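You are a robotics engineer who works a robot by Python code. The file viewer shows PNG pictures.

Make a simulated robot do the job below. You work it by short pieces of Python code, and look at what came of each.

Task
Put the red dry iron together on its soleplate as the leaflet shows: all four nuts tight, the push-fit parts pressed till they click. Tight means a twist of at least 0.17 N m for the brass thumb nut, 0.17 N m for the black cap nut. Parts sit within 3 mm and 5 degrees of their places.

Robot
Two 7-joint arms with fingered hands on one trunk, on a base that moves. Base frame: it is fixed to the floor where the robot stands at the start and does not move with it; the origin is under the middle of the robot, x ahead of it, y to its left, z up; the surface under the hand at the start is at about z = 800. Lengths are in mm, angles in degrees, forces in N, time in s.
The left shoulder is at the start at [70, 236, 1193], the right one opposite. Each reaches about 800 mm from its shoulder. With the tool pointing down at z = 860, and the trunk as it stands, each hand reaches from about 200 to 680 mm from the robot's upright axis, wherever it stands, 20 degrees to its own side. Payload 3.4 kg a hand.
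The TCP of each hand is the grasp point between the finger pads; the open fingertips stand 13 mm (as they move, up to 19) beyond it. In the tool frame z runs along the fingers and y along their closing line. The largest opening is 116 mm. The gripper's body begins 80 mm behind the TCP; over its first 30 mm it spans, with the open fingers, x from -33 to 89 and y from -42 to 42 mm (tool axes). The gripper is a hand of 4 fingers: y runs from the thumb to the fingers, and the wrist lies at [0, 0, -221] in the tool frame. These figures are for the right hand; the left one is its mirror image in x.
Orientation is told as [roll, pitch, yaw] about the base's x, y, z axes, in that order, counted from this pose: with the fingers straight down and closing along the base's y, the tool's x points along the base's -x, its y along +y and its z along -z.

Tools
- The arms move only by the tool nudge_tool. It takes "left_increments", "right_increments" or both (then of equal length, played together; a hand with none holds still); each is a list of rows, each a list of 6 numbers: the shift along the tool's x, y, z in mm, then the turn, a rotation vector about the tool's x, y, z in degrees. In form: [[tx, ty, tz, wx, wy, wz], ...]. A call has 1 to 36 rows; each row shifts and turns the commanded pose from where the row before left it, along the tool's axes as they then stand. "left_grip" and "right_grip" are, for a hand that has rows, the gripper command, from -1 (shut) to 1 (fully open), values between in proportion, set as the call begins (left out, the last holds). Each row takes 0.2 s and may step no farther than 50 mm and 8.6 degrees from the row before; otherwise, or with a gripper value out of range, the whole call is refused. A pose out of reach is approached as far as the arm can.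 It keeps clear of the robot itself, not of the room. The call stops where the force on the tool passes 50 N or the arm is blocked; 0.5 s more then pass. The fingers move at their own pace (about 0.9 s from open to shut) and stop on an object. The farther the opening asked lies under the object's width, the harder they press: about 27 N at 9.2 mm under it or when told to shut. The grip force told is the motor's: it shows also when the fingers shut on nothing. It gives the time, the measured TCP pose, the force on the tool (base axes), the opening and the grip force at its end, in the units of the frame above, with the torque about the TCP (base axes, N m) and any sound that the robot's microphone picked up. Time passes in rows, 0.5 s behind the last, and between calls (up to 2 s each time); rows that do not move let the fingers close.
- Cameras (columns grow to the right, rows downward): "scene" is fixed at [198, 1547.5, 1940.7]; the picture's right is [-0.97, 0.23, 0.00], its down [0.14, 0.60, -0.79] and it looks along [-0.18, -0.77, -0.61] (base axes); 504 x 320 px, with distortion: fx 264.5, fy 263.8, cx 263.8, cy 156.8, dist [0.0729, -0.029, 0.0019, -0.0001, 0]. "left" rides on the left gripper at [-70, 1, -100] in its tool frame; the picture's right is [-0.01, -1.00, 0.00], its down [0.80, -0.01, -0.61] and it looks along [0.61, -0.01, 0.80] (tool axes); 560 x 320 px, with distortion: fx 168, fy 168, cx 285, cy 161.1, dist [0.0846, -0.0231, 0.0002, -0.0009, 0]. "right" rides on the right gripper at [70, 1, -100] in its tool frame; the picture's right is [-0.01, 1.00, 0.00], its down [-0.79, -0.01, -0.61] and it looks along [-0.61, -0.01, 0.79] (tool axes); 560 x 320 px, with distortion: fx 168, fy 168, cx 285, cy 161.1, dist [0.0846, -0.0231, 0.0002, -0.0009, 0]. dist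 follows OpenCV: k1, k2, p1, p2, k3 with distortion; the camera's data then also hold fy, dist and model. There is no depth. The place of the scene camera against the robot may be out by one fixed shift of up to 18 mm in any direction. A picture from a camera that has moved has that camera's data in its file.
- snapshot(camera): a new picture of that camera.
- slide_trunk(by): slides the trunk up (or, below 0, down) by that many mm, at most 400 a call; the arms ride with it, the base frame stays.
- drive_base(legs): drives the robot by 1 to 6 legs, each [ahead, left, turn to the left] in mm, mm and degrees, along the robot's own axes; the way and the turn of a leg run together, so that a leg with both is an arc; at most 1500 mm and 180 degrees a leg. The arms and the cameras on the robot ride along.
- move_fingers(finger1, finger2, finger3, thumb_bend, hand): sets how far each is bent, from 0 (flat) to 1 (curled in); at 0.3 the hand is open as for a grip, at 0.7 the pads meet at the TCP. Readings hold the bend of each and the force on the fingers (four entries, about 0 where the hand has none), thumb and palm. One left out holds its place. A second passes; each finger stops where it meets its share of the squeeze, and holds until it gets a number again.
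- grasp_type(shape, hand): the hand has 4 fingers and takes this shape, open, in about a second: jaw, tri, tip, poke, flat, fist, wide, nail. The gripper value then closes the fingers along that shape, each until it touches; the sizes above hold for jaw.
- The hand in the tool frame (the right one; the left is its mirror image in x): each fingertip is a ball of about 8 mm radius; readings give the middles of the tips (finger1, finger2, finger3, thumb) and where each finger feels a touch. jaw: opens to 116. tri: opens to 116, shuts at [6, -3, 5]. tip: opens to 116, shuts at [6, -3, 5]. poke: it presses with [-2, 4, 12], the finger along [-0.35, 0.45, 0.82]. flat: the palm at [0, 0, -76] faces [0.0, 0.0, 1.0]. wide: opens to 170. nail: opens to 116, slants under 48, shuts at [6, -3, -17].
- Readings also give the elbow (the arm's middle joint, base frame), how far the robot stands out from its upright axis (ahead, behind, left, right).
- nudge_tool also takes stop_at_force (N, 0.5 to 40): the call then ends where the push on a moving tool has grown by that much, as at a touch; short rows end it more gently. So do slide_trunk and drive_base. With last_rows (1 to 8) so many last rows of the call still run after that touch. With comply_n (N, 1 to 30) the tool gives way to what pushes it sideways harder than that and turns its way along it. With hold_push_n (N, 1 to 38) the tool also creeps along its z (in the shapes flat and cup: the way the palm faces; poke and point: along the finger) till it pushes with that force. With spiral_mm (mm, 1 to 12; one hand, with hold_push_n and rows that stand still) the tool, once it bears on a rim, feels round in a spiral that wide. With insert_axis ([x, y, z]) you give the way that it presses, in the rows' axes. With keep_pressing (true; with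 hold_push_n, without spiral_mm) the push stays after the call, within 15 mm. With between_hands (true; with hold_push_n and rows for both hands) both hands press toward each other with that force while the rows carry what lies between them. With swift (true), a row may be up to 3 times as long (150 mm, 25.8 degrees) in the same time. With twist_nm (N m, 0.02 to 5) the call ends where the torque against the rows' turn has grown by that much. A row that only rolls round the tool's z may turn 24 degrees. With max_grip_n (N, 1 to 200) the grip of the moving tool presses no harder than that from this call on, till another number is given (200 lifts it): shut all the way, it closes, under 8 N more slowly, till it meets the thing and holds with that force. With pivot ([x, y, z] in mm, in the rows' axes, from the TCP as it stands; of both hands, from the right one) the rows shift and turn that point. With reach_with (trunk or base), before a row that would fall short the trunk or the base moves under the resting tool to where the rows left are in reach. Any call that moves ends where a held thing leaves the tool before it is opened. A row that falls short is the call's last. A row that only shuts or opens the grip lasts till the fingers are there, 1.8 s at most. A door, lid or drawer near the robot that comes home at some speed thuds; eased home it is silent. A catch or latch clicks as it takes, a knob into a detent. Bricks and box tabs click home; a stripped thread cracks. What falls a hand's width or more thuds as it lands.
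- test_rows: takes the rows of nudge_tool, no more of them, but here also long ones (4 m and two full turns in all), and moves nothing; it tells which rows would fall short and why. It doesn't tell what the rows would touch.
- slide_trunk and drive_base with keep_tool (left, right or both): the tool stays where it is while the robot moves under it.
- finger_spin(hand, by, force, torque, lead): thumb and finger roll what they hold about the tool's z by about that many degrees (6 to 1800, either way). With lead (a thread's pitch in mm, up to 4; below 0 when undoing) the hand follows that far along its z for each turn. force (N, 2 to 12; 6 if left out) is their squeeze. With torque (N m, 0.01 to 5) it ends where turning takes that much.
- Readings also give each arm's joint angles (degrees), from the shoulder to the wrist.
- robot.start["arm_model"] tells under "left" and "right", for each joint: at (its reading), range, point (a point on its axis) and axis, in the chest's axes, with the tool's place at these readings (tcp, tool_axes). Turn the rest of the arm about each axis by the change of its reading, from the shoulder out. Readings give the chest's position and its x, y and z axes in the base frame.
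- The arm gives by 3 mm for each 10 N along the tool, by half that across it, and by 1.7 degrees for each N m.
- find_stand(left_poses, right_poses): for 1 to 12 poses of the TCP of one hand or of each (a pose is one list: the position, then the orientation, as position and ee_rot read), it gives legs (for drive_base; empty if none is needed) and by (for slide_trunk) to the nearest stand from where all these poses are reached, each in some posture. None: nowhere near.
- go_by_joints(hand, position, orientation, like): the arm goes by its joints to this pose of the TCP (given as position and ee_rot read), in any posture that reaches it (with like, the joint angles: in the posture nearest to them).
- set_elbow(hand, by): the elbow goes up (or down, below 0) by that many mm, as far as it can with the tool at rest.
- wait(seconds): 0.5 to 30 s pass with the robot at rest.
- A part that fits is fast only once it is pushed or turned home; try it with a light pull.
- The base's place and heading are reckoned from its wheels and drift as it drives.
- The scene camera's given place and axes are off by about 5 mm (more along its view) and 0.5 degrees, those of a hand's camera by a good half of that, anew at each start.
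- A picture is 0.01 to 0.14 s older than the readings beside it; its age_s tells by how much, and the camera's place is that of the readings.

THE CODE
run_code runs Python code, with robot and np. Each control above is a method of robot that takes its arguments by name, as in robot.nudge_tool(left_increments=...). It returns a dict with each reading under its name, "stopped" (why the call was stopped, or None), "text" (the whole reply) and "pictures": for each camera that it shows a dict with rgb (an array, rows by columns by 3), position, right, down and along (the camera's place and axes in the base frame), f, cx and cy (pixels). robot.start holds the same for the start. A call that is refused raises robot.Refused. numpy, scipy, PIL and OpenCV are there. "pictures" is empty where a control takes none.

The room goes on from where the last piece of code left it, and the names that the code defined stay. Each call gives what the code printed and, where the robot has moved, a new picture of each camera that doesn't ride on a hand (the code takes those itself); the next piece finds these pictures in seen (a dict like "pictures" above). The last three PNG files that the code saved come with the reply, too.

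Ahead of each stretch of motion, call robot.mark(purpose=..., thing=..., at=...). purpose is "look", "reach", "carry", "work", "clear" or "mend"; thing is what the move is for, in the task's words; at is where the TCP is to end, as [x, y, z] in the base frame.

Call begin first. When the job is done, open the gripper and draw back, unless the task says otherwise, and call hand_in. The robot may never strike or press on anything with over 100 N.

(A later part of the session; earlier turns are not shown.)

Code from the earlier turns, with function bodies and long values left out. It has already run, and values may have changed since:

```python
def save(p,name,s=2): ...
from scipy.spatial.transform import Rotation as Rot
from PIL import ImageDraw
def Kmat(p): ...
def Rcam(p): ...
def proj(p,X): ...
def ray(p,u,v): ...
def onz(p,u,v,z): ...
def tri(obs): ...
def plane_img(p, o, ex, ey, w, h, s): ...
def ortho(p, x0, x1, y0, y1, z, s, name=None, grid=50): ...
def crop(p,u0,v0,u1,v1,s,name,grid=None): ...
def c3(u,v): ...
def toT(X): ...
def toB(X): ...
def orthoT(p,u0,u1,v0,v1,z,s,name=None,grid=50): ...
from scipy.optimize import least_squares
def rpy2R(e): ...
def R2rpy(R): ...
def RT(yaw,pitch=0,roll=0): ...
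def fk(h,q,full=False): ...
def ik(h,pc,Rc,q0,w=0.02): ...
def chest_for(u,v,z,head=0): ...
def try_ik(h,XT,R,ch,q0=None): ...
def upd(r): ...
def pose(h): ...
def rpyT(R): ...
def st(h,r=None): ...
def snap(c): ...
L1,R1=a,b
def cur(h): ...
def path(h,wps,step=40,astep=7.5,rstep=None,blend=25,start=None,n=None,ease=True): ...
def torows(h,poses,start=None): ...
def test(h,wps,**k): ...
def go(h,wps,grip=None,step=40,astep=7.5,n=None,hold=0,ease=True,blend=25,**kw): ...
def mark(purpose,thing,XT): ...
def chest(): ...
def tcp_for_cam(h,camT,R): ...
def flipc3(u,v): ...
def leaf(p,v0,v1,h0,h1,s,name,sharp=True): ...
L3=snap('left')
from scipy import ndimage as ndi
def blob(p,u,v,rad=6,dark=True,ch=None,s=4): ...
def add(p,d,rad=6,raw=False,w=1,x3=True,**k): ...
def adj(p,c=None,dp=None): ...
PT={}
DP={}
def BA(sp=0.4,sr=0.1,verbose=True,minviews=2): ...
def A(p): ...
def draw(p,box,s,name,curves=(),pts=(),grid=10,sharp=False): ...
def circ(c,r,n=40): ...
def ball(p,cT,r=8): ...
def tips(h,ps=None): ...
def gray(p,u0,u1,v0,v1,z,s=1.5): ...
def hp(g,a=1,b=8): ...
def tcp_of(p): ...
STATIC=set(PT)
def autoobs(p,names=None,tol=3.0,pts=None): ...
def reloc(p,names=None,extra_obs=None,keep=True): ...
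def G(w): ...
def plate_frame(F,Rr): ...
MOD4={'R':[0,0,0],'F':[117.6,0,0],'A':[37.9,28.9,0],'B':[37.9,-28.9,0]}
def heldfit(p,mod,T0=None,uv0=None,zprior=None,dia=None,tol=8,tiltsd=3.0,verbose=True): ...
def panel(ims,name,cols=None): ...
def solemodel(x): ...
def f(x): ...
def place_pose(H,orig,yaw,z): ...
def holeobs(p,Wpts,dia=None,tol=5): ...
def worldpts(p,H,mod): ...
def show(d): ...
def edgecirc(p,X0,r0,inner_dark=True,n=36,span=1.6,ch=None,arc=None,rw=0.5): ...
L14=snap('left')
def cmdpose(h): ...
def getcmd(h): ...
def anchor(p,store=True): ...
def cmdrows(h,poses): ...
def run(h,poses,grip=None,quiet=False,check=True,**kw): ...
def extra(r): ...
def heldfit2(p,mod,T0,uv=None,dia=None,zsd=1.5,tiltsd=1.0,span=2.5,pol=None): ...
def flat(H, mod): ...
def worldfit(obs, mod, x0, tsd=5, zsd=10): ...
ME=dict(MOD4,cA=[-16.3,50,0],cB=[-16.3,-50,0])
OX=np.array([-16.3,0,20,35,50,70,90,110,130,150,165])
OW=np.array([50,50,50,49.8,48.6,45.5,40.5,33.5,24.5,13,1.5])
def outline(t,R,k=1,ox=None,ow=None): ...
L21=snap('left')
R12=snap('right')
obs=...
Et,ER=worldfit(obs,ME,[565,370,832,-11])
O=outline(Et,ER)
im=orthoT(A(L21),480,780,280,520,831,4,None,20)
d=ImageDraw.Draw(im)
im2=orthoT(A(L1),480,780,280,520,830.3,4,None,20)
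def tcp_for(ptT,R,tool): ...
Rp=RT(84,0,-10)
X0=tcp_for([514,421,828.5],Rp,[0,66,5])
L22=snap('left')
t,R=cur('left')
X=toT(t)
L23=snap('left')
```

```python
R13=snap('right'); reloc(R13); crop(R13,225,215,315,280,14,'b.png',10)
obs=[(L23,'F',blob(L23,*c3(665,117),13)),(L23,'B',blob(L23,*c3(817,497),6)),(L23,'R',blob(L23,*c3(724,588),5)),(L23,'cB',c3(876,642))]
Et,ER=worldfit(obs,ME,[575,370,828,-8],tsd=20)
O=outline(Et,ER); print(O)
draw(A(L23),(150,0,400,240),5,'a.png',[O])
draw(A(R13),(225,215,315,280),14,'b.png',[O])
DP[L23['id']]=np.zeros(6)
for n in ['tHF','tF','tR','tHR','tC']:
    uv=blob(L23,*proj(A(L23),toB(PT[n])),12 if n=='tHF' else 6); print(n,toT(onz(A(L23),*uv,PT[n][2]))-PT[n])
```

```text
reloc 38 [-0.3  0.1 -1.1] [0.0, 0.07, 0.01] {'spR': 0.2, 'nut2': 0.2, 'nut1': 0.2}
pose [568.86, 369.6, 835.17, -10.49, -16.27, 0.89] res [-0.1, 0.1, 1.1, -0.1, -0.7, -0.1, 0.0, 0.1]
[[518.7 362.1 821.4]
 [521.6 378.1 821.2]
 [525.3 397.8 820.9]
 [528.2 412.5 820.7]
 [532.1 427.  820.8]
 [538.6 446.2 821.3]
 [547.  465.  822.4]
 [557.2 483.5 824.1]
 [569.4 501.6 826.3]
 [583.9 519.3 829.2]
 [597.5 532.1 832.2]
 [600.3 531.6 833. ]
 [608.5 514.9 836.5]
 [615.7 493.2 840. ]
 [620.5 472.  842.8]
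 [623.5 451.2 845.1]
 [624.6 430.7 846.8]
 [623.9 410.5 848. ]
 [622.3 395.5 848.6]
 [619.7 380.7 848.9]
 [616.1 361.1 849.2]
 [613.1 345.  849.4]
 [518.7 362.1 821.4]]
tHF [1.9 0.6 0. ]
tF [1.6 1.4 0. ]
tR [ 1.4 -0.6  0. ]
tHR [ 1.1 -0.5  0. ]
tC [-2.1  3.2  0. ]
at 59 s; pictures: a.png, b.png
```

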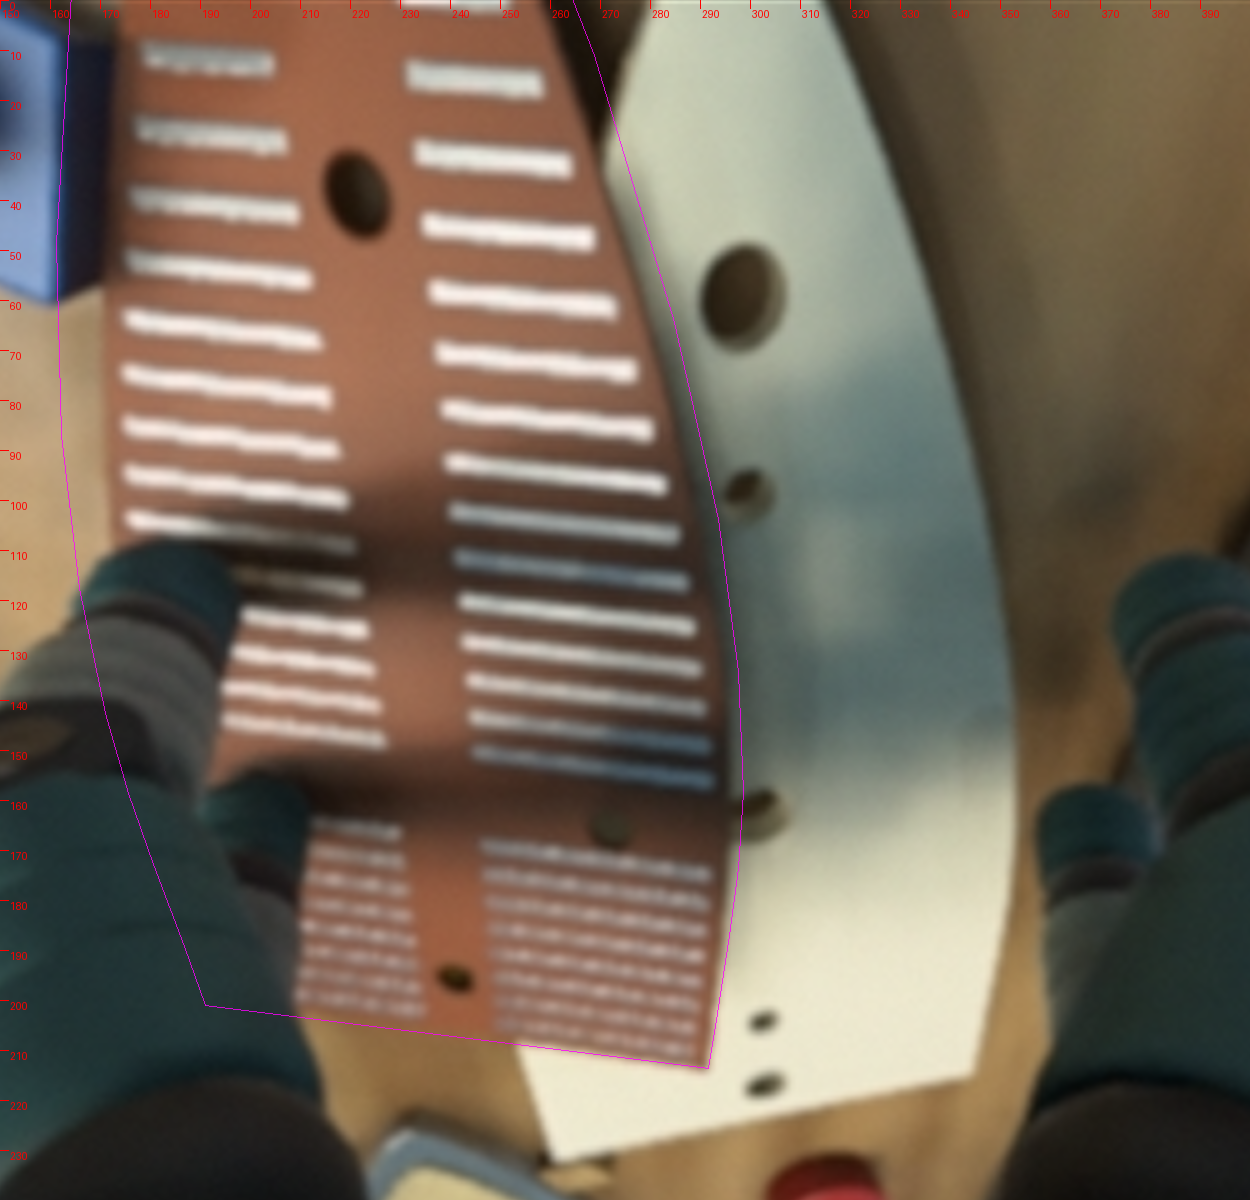

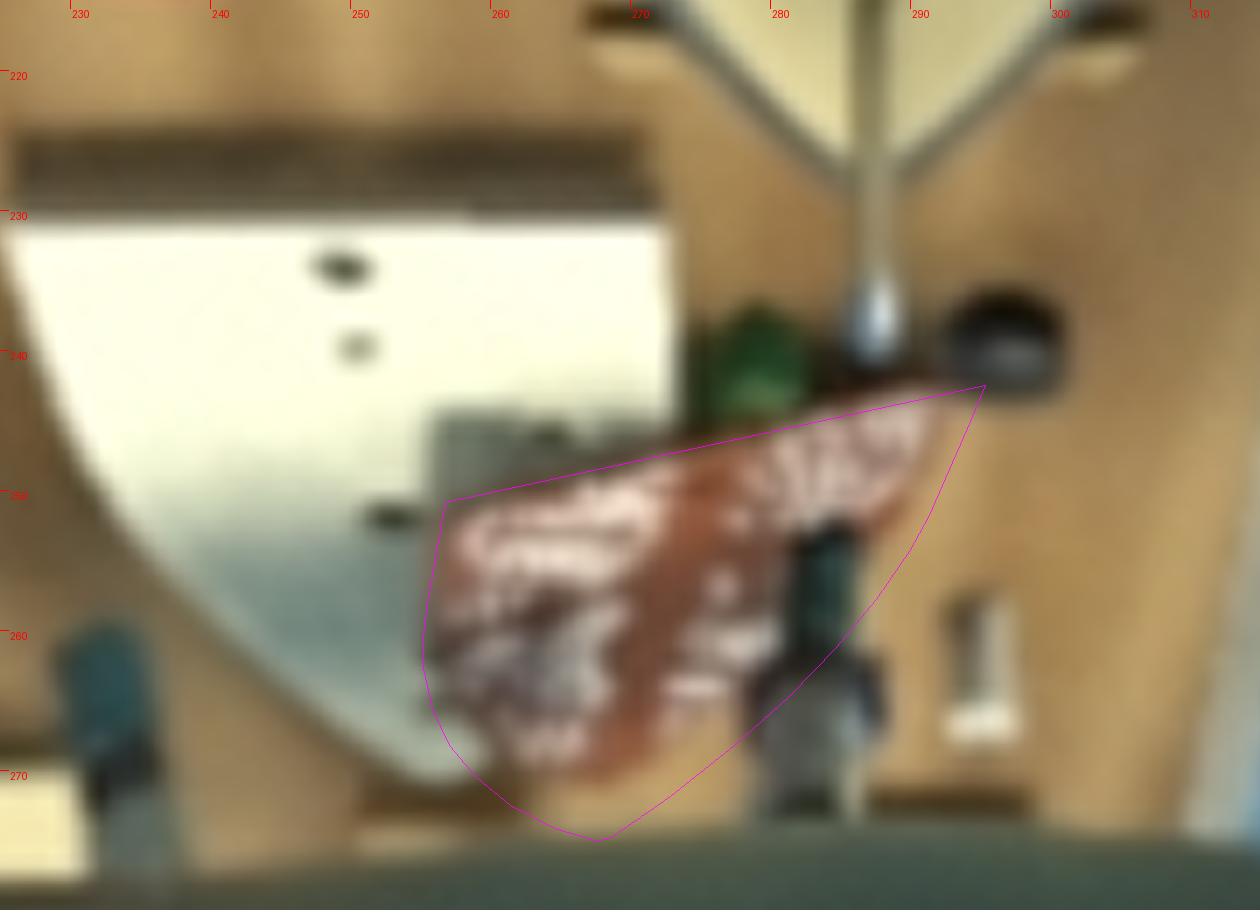

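```python
def edge_along(p,X,dirv,span=5,ch=None):
    q=A(p); a=p['rgb'].astype(float); rs=np.linspace(-span,span,61); Xs=np.array(X)+rs[:,None]*np.array(dirv); uv=proj(q,toB(Xs))
    if np.isnan(uv).any() or uv[:,1].min()<1: return np.nan
    pr=np.stack([ndi.map_coordinates(a[...,k],[uv[:,1],uv[:,0]],order=1,mode='nearest') for k in range(3)],1)
    d=np.linalg.norm(ndi.gaussian_filter1d(pr,2,axis=0,order=1),axis=1); k=np.argmax(d); w=np.clip(d-0.75*d[k],0,None); lab,_=ndi.label(w>0); w*=lab==lab[k]
    return (rs*w).sum()/w.sum()
def measure_outline(p,Fn,Rn,ox,ow,sides=(1,-1)):
    d,yw=plate_frame(PT[Fn],PT[Rn]); e=np.array([-d[1],d[0],0]); o=PT[Rn]
    return [np.round([w+edge_along(p,o+d*x+e*w*sg,e*sg) for x,w in zip(ox,ow)],1).tolist() for sg in sides]
xs=np.array([-10,10,30,40,50,60,70,80,90,100,110,120,130,140,150,158]); ws=np.interp(xs,OX,OW)
print(xs.tolist())
print(measure_outline(L3,'m1F','m1R',xs,ws)); print(measure_outline(L14,'eF','eR',xs,ws)); print(measure_outline(L1,'m2F','m2R',xs,ws,(1,)))
d,yw=plate_frame(PT['m2F'] if 'm2F' in PT else PT['m2R']+[1.3,117.6,0],PT['m2R'])
```

```text
[-10, 10, 30, 40, 50, 60, 70, 80, 90, 100, 110, 120, 130, 140, 150, 158]
[[49.8, 49.7, 49.5, 49.1, 48.3, 46.7, 45.0, 42.5, 39.8, 36.4, 32.7, 28.4, nan, nan, nan, nan], [50.2, 50.3, 49.9, 49.4, 48.6, 47.2, 45.4, 42.9, 40.2, 36.9, 33.2, 28.8, 24.2, nan, nan, nan]]
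[[48.3, 48.3, 48.0, 47.6, 44.3, 45.4, 43.4, 38.6, 38.3, 35.3, 29.0, 27.2, nan, nan, nan, nan], [46.6, 49.7, 49.2, 49.5, 45.2, 43.4, 43.9, 39.4, 36.1, 35.6, 29.4, 27.7, nan, nan, nan, nan]]
Traceback (most recent call last):
  File "code48", line 13, in <module>
    print(measure_outline(L3,'m1F','m1R',xs,ws)); print(measure_outline(L14,'eF','eR',xs,ws)); print(measure_outline(L1,'m2F','m2R',xs,ws,(1,)))
                                                                                                     ~~~~~~~~~~~~~~~^^^^^^^^^^^^^^^^^^^^^^^^^^^
  File "code48", line 9, in measure_outline
    d,yw=plate_frame(PT[Fn],PT[Rn]); e=np.array([-d[1],d[0],0]); o=PT[Rn]
                     ~~^^^^
KeyError: 'm2F'
at 59 s; pictures: none, as the robot has not moved
```

```python
OX=np.array([-16.3,10,30,40,50,60,70,80,90,100,110,120,130,140,150,160,166]); OW=np.array([50,50,49.7,49.2,48.4,47,45.2,42.7,40,36.6,33,28.6,23.9,18.5,12.5,6,1.5])
OXE=OX.copy();OXE[0]=-15.5;OXE[-1]=163; OWE=np.clip(OW-1.5,1,None)
def outfit(pobs,eobs,mod,ox,ow,x0):
    def un(x): return x[:3],Rot.from_euler('z',90+x[3],degrees=True).as_matrix()@Rot.from_euler('xy',x[4:6],degrees=True).as_matrix()
    def f(x):
        t,R=un(x); r=[(proj(A(p),toB(t+R@np.array(mod[n],float)))-uv)/0.4 for p,n,uv in pobs]
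        O=outline(t,R,ox=ox,ow=ow)
        for p,uv in eobs:
            c=proj(A(p),toB(O)); a,b=c[:-1],c[1:]; k=np.clip(((uv-a)*(b-a)).sum(1)/((b-a)**2).sum(1),0,1); r.append([np.nanmin(np.linalg.norm(a+k[:,None]*(b-a)-uv,axis=1))/0.5])
        return np.concatenate(r)
    s=least_squares(f,x0,loss='soft_l1'); print('pose',np.round(s.x,2).tolist(),'res',np.round(s.fun*.4,1).tolist()); return un(s.x)
ME=dict(MOD4,cA=[-15.5,48.5,0],cB=[-15.5,-48.5,0],T=[163,0,0])
DP[L23['id']]=np.r_[toB([-1.4,0,0]),0,0,0]
po=obs+[(R13,'cA',(292.3,242.5)),(R13,'T',(267,271.3))]
eo=[(L23,np.array(x,float)) for x in[(170.5,65),(171,85),(172,105),(258.5,2),(271,35),(283,75),(291,110),(295.2,150),(294,190)]]
Et,ER=outfit(po,eo,ME,OXE,OWE,[572,370,830,-8,-18,3])
O=outline(Et,ER,ox=OXE,ow=OWE); print(O)
draw(A(L23),(150,0,400,240),5,'a.png',[O])
draw(A(R13),(225,215,315,280),14,'b.png',[O])
```

```text
code49:10: RuntimeWarning: All-NaN slice encountered
  c=proj(A(p),toB(O)); a,b=c[:-1],c[1:]; k=np.clip(((uv-a)*(b-a)).sum(1)/((b-a)**2).sum(1),0,1); r.append([np.nanmin(np.linalg.norm(a+k[:,None]*(b-a)-uv,axis=1))/0.5])
pose [569.58, 370.1, 836.16, -9.95, -18.69, 3.87] res [0.7, -0.0, 1.1, -1.5, 0.2, -0.2, -0.3, 0.8, 2.0, 0.1, 1.8, 0.6, 0.0, 0.2, 0.0, 0.1, 0.5, 0.4, 0.4, 0.4, 0.1]
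[[521.5 361.8 821.7]
 [525.9 386.8 820. ]
 [529.6 406.4 818.7]
 [531.8 416.2 818.2]
 [534.3 425.9 817.8]
 [537.3 435.5 817.6]
 [540.7 445.1 817.5]
 [544.8 454.6 817.6]
 [549.  464.  817.8]
 [553.9 473.4 818.2]
 [559.  482.7 818.7]
 [564.9 491.9 819.4]
 [571.  501.  820.2]
 [577.8 510.1 821.3]
 [585.1 519.1 822.5]
 [592.9 528.  823.9]
 [596.7 530.4 824.8]
 [598.6 530.1 825.5]
 [601.4 526.7 826.8]
 [605.7 515.9 829.5]
 [609.6 505.3 832.1]
 [613.  494.7 834.5]
 [615.7 484.2 836.7]
 [618.1 473.7 838.8]
 [619.7 463.4 840.6]
 [621.2 453.1 842.4]
 [622.  442.9 843.9]
 [622.6 432.7 845.4]
 [622.5 422.6 846.7]
 [622.1 412.6 847.8]
 [621.2 402.6 848.7]
 [619.9 392.7 849.5]
 [616.7 373.  851. ]
 [612.3 348.  852.7]
 [521.5 361.8 821.7]]
at 59 s; pictures: a.png, b.png
```

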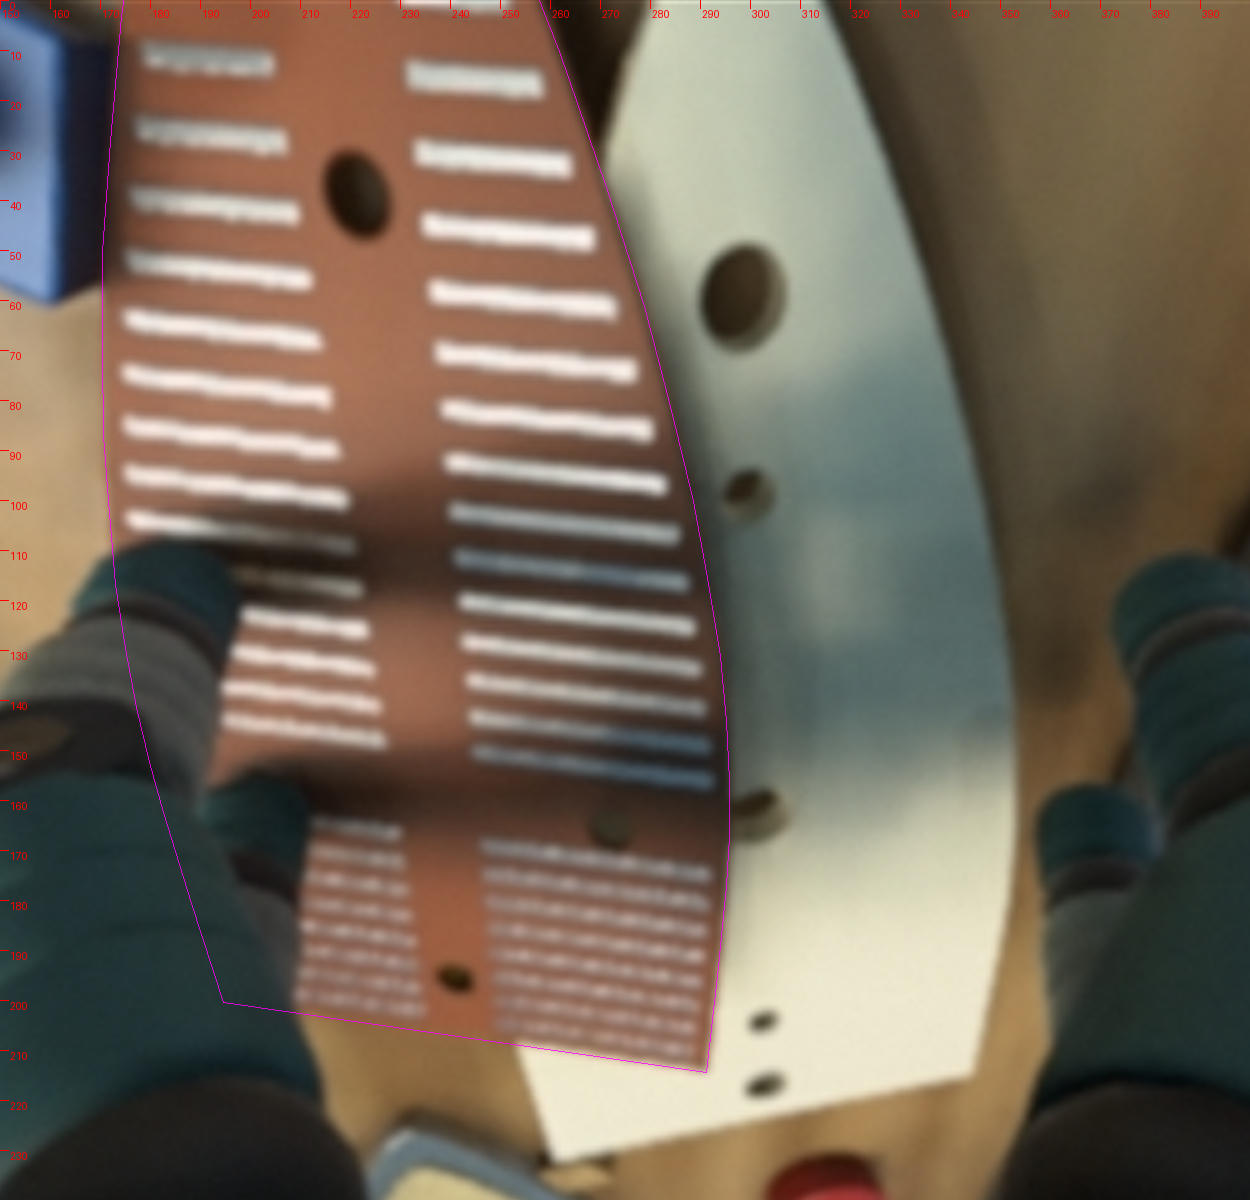

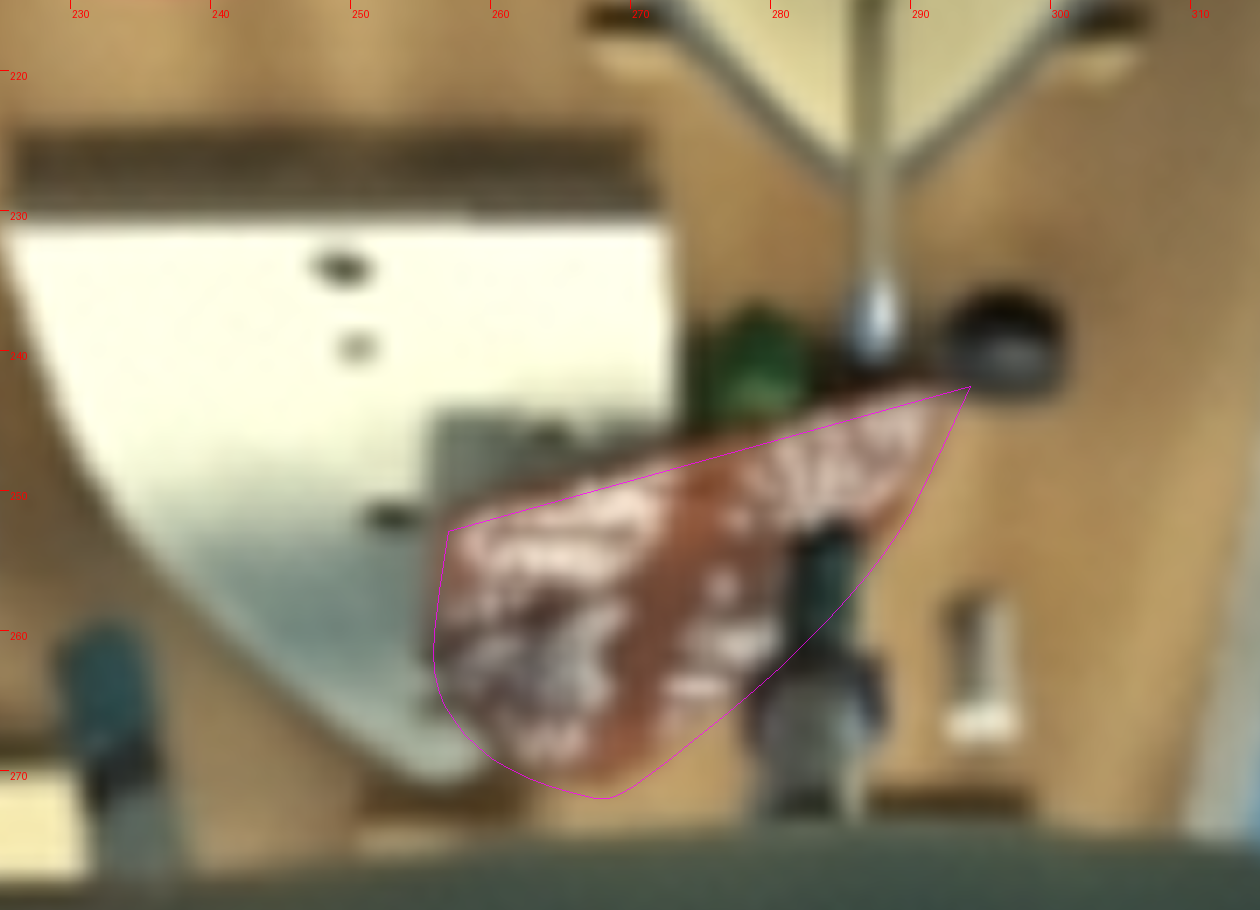

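```python
Rp=RT(84,0,-10.5); X0=tcp_for([514,424,824.5],Rp,[0,47,5]); print(X0,[toT(toB(X0)+Rp@np.array(t_)) for t_ in([-19,47,5],[19,47,5],[19,-47,5],[-19,-47,5])])
mark('mend','heating element',X0)
t,R=cur('left'); X=toT(t)
go('left',[(X+[-12,0,16],R,12),(X0+[0,0,22],Rp,20)],quiet=True)
go('left',[(X0+[0,0,22],Rp),(X0+[0,0,22],Rp),(X0+[0,0,-4],Rp,2.5)],grip=G(78),stop_at_force=2,ease=False,blend=0)
L24=snap('left'); reloc(L24); anchor(L24,False); save(L24,'a.png',3); print(tips('left',cur('left')))
R14=snap('right'); reloc(R14); crop(R14,225,215,315,280,14,'b.png',10)
```

```text
[559.1 419.3 838. ] [array([516. , 442.9, 824.5]), array([512. , 405.1, 824.5]), array([603.9, 395.4, 841.6]), array([607.9, 433.2, 841.6])]
left t 63.8 T [559.7 418.4 836.9] rpyT [-10.5   0.1  84.2] F [-0.8 -0.2  0.7] Tq [0.0, -0.04, 0.03] w 79.5 ff 0.0 [0.0, 0.1, 0.4, 0.1, 0.5, 0.0] q [61.0, 71.0, -94.0, 141.0, -131.0, 74.0, 70.0] stopped stopped in row 11 (left hand): the force on the tool changed by as much as was asked; the commanded pose now lies on the row's line, as far along as the tool got
reloc 39 [-1.   0.4 -1. ] [0.09, 0.01, -0.05] {'tHR': 0.5, 'pA': 0.1}
anchor left [561.  419.9 836.4] [-10.51, -0.14, 84.3] | vs plan None | vs reading [ 1.3  1.4 -0.5] | cmd-act [-0.5  0.1 -0.6] [-0.12, -0.01, -0.19]
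[[518.3 443.7 823. ]
 [513.9 405.8 822.7]
 [606.4 395.8 840.3]
 [609.4 433.3 840.1]]
reloc 40 [-0.2  0.1 -1. ] [0.0, 0.07, 0.02] {'spR': 0.2, 'nut2': 0.2, 'nut1': 0.2}
at 64 s; pictures: scene, a.png, b.png
```

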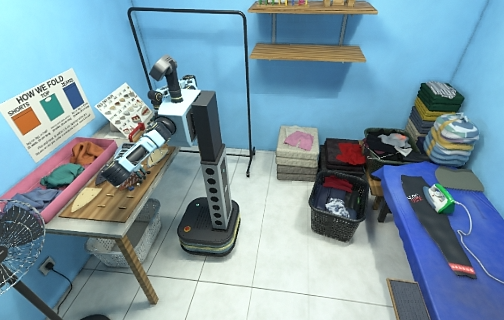

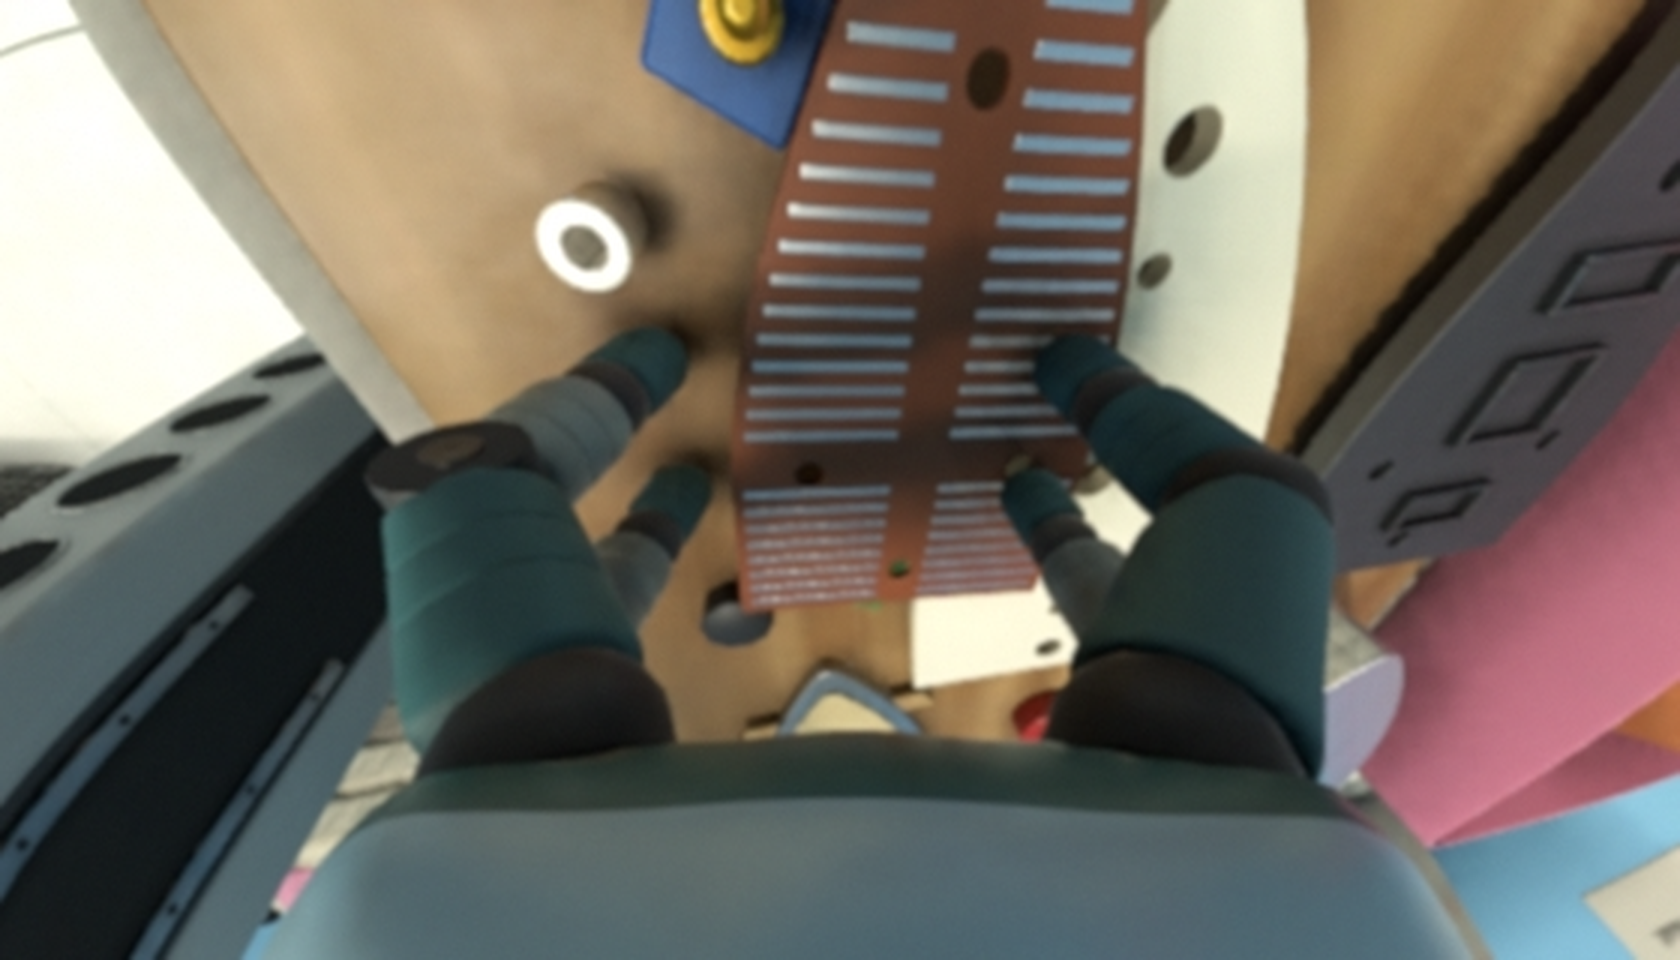

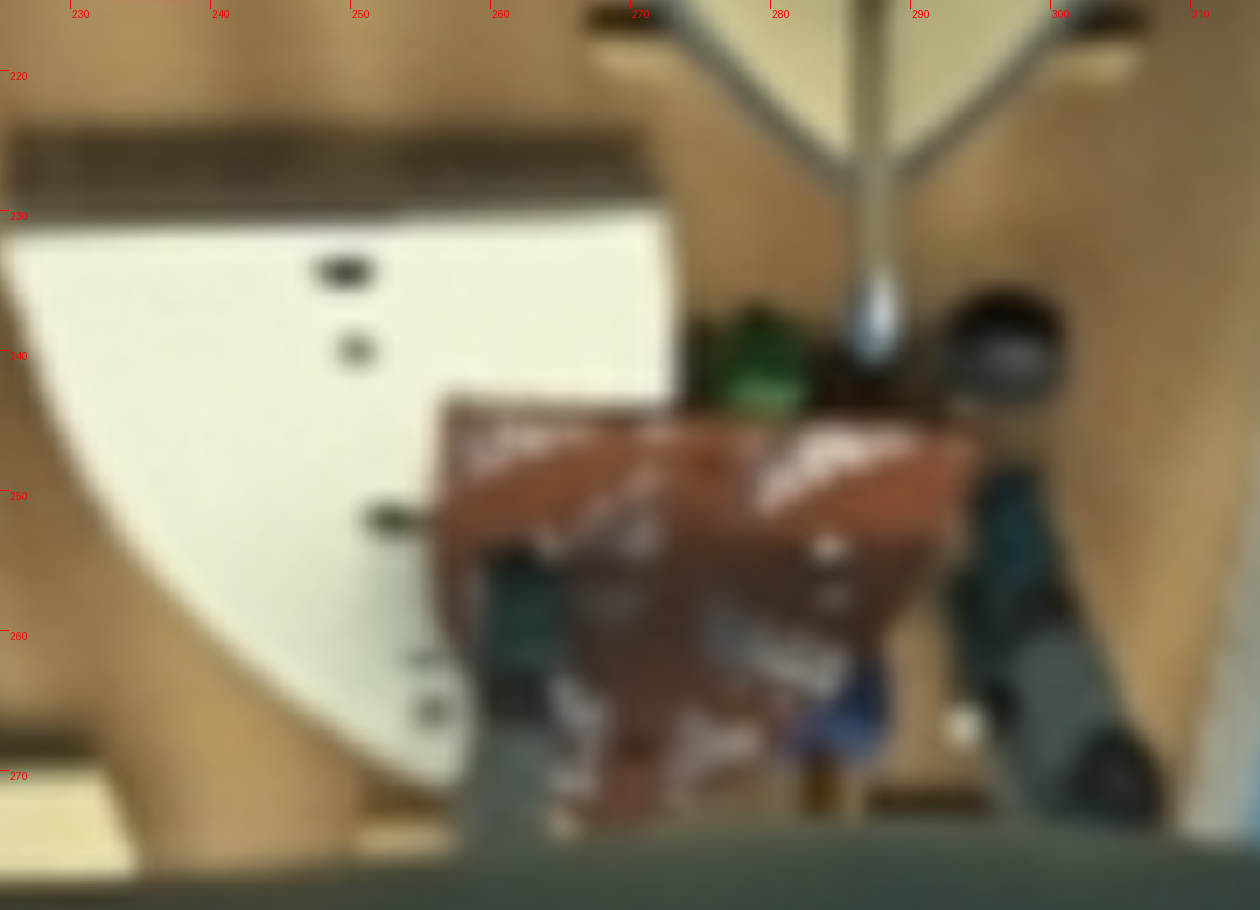

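```python
for n in ('tHF','tF','tC','tR','tHR','tL'): STATIC.discard(n)
t,R=cur('left'); X=toT(t)
far=toT(t+R@np.array([0,-47,5.])); R2_=RT(84,0,-9)
X2=tcp_for(far+[40,8,0],R2_,[0,-47,5])
run('left',path('left',[(X2,R2_)],step=5,ease=False),hold_push_n=1.5)
L25=snap('left'); reloc(L25); anchor(L25,False); save(L25,'a.png',3); print(tips('left',cur('left')))
```

```text
left t 66.2 T [601.2 427.4 838.7] rpyT [-8.9  0.4 83.8] F [-0.  -0.5  0.5] Tq [0.02, -0.03, -0.01] w 79.3 ff 0.1 [0.0, 0.5, 0.2, 0.0, 0.2, 0.0] q [63.0, 69.0, -90.0, 132.0, -123.0, 73.0, 62.0] stopped None
reloc 41 [-0.1 -0.1 -1.6] [0.01, 0.02, -0.05] {'pB': 0.1, 'spL': 0.1, 'pF': 0.2}
anchor left [600.4 429.8 838.2] [-8.93, 0.26, 83.77] | vs plan None | vs reading [-0.9  2.4 -0.5] | cmd-act [ 0.4 -2.  -0.2] [0.13, -0.08, 0.05]
[[557.6 453.9 825.9]
 [552.9 416.1 825.9]
 [645.6 405.4 840.9]
 [649.1 442.8 840.5]]
at 66 s; pictures: scene, a.png
```

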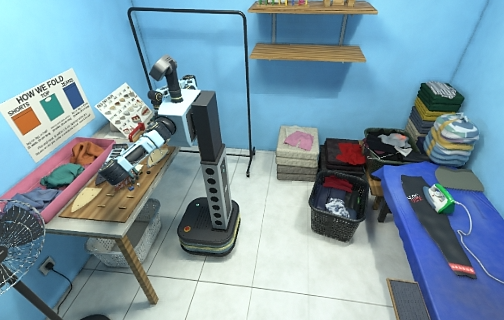

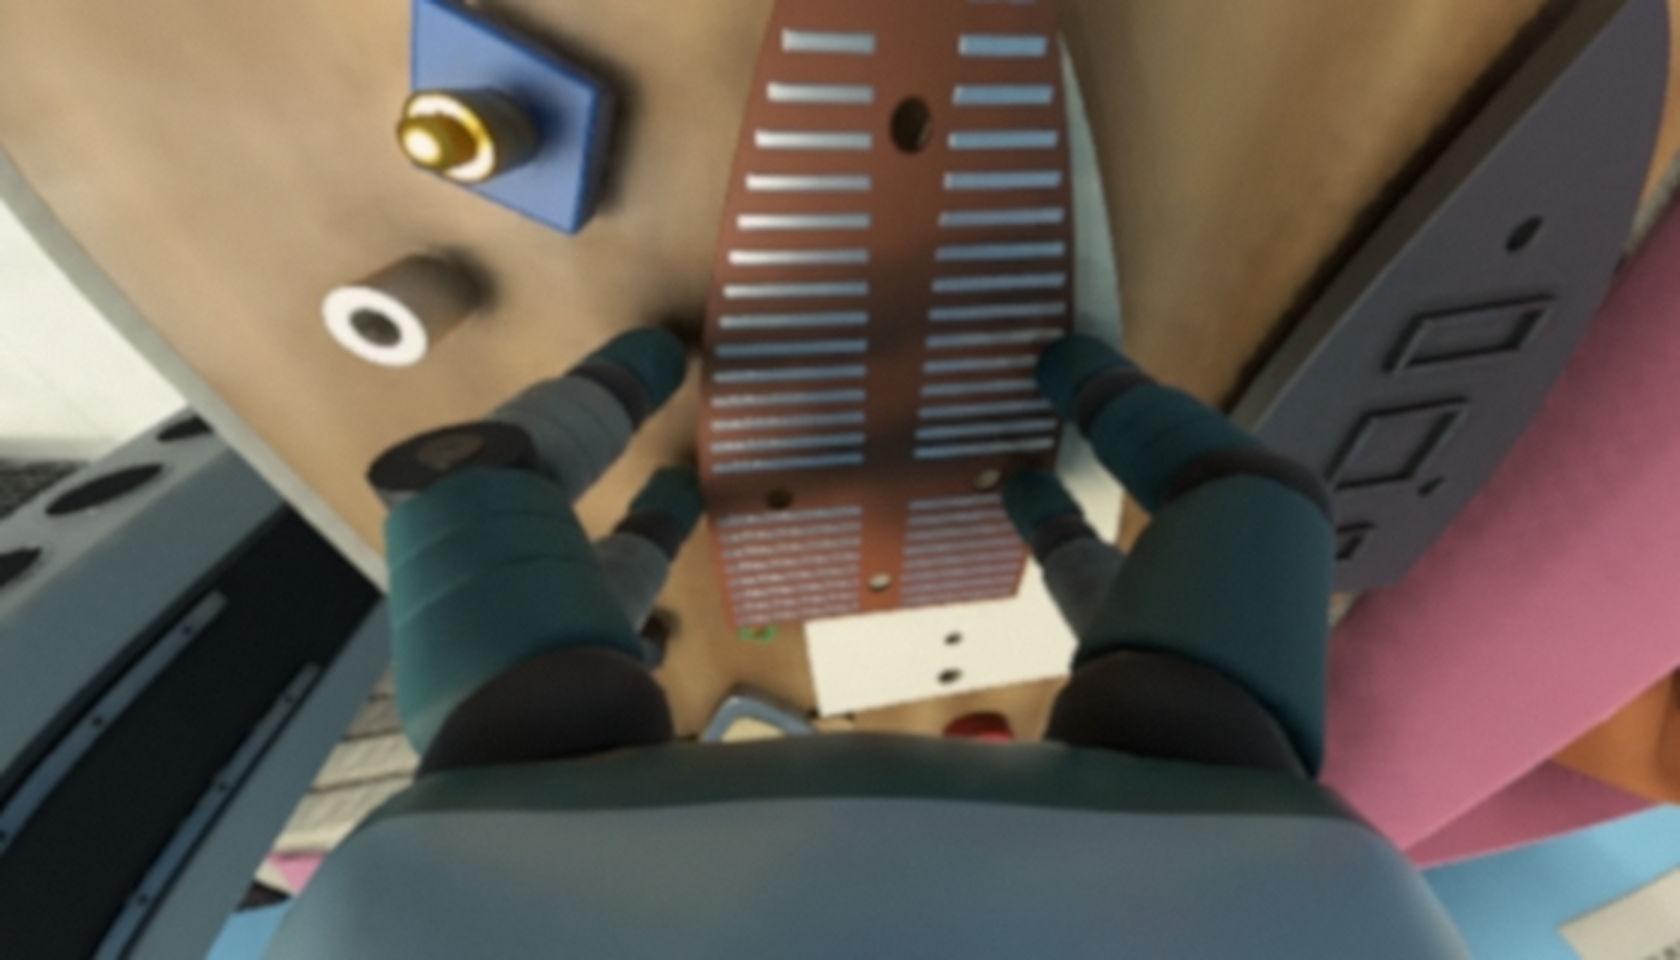

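```python
obs=[(L25,'F',blob(L25,*c3(911,125),13)),(L25,'A',blob(L25,*c3(778,499),6)),(L25,'B',blob(L25,*c3(988,478),5,dark=False)),(L25,'R',blob(L25,*c3(879,582),5,dark=False))]
Et,ER=worldfit(obs,ME,[600,370,832.3,-11],tsd=0.5,zsd=0.5)
print(outline(Et,ER,ox=OXE,ow=OWE)[:9])
for n,uv in dict(tR=(953,638),tHR=(950,676)).items(): print(n,toT(onz(A(L25),*blob(L25,*c3(*uv),5),830.3)),PT[n])
print('white far edge',[toT(onz(A(L25),*c3(*uv),830.3)) for uv in[(1061,35),(1098,160),(1122,320),(1121,500)]])
orthoT(A(L25),520,740,280,510,831.5,4.5,'a.png',10)
```

```text
pose [603.23, 373.13, 832.35, -6.31, 0.29, -0.79] res [-0.1, -0.1, 0.4, -0.3, -0.4, 0.2, 0.1, 0.2]
[[553.3 363.1 832.4]
 [556.1 388.4 832.7]
 [558.6 408.2 833. ]
 [560.2 418.1 833.1]
 [562.1 428.  833.3]
 [564.6 437.8 833.4]
 [567.5 447.5 833.5]
 [571.1 457.2 833.7]
 [574.9 466.8 833.8]]
tR [628.6 330.5 830.3] [628.9 329.8 830.3]
tHR [627.2 305.6 830.3] [628.6 304.5 830.3]
white far edge [array([643. , 498.2, 830.3]), array([653.6, 479.7, 830.3]), array([666.9, 446.7, 830.3]), array([680.8, 387.5, 830.3])]
at 66 s; pictures: a.png
```

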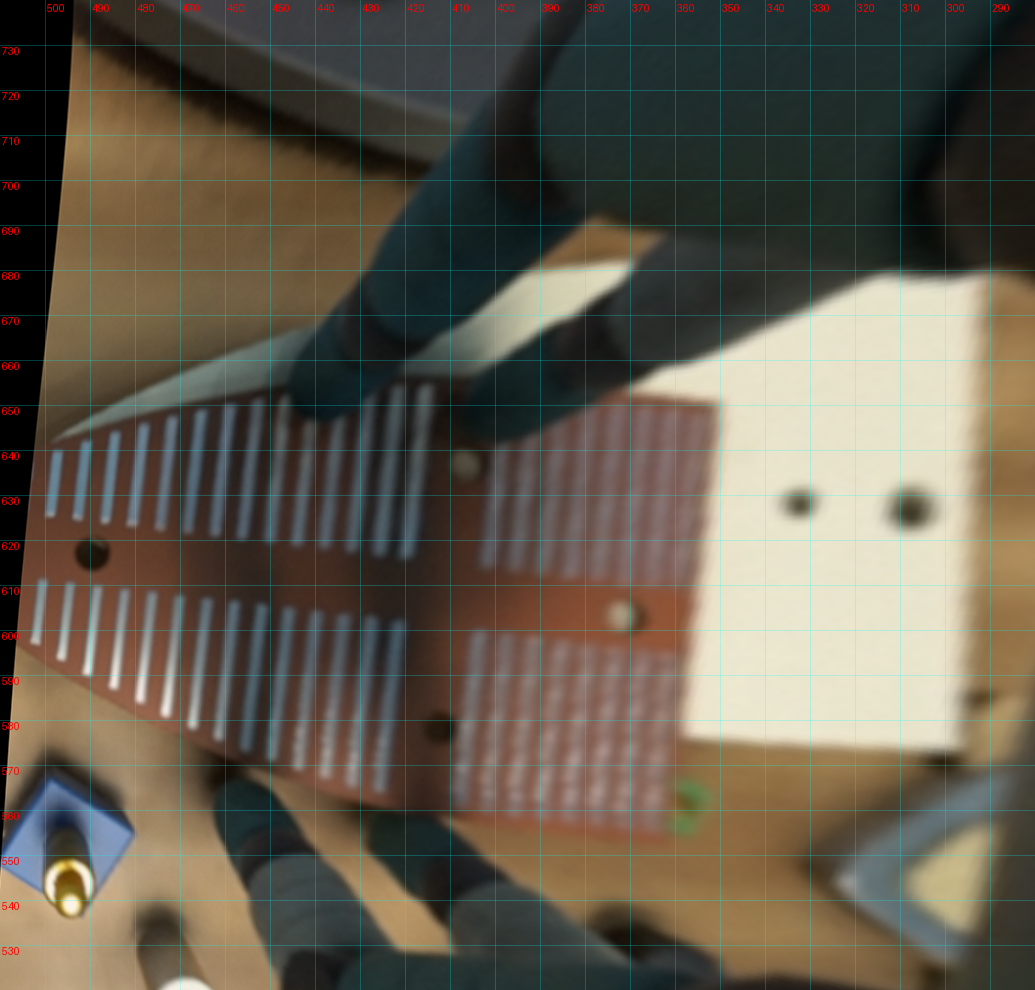

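```python
t,R=cur('left'); X=toT(t)
run('left',path('left',[(X+[23,5,0],R)],step=5,ease=False),hold_push_n=1.2)
L26=snap('left'); reloc(L26); anchor(L26,False); save(L26,'b.png',3); print(tips('left',cur('left')))
orthoT(A(L26),520,740,280,520,831.5,4.5,'a.png',10)
```

```text
left t 67.9 T [622.7 433.6 838.4] rpyT [-8.9  0.4 83.8] F [ 0.5 -0.6  0. ] Tq [0.02, -0.02, -0.01] w 77.2 ff 0.1 [0.0, 0.3, 0.1, 0.0, 0.2, 0.1] q [64.0, 67.0, -89.0, 128.0, -120.0, 73.0, 59.0] stopped None
reloc 42 [-0.9  0.2 -1.2] [0.03, 0.03, -0.15] {'pB': 0.1, 'spL': 0.1, 'pF': 0.2}
anchor left [622.9 434.6 838.4] [-8.93, 0.29, 83.79] | vs plan None | vs reading [ 0.2  1.  -0. ] | cmd-act [ 0.6 -1.6 -0. ] [0.16, -0.09, 0.03]
[[580.1 458.7 826.1]
 [577.3 420.3 826.4]
 [667.5 410.3 842.8]
 [671.6 447.6 840.7]]
at 68 s; pictures: scene, b.png, a.png
```

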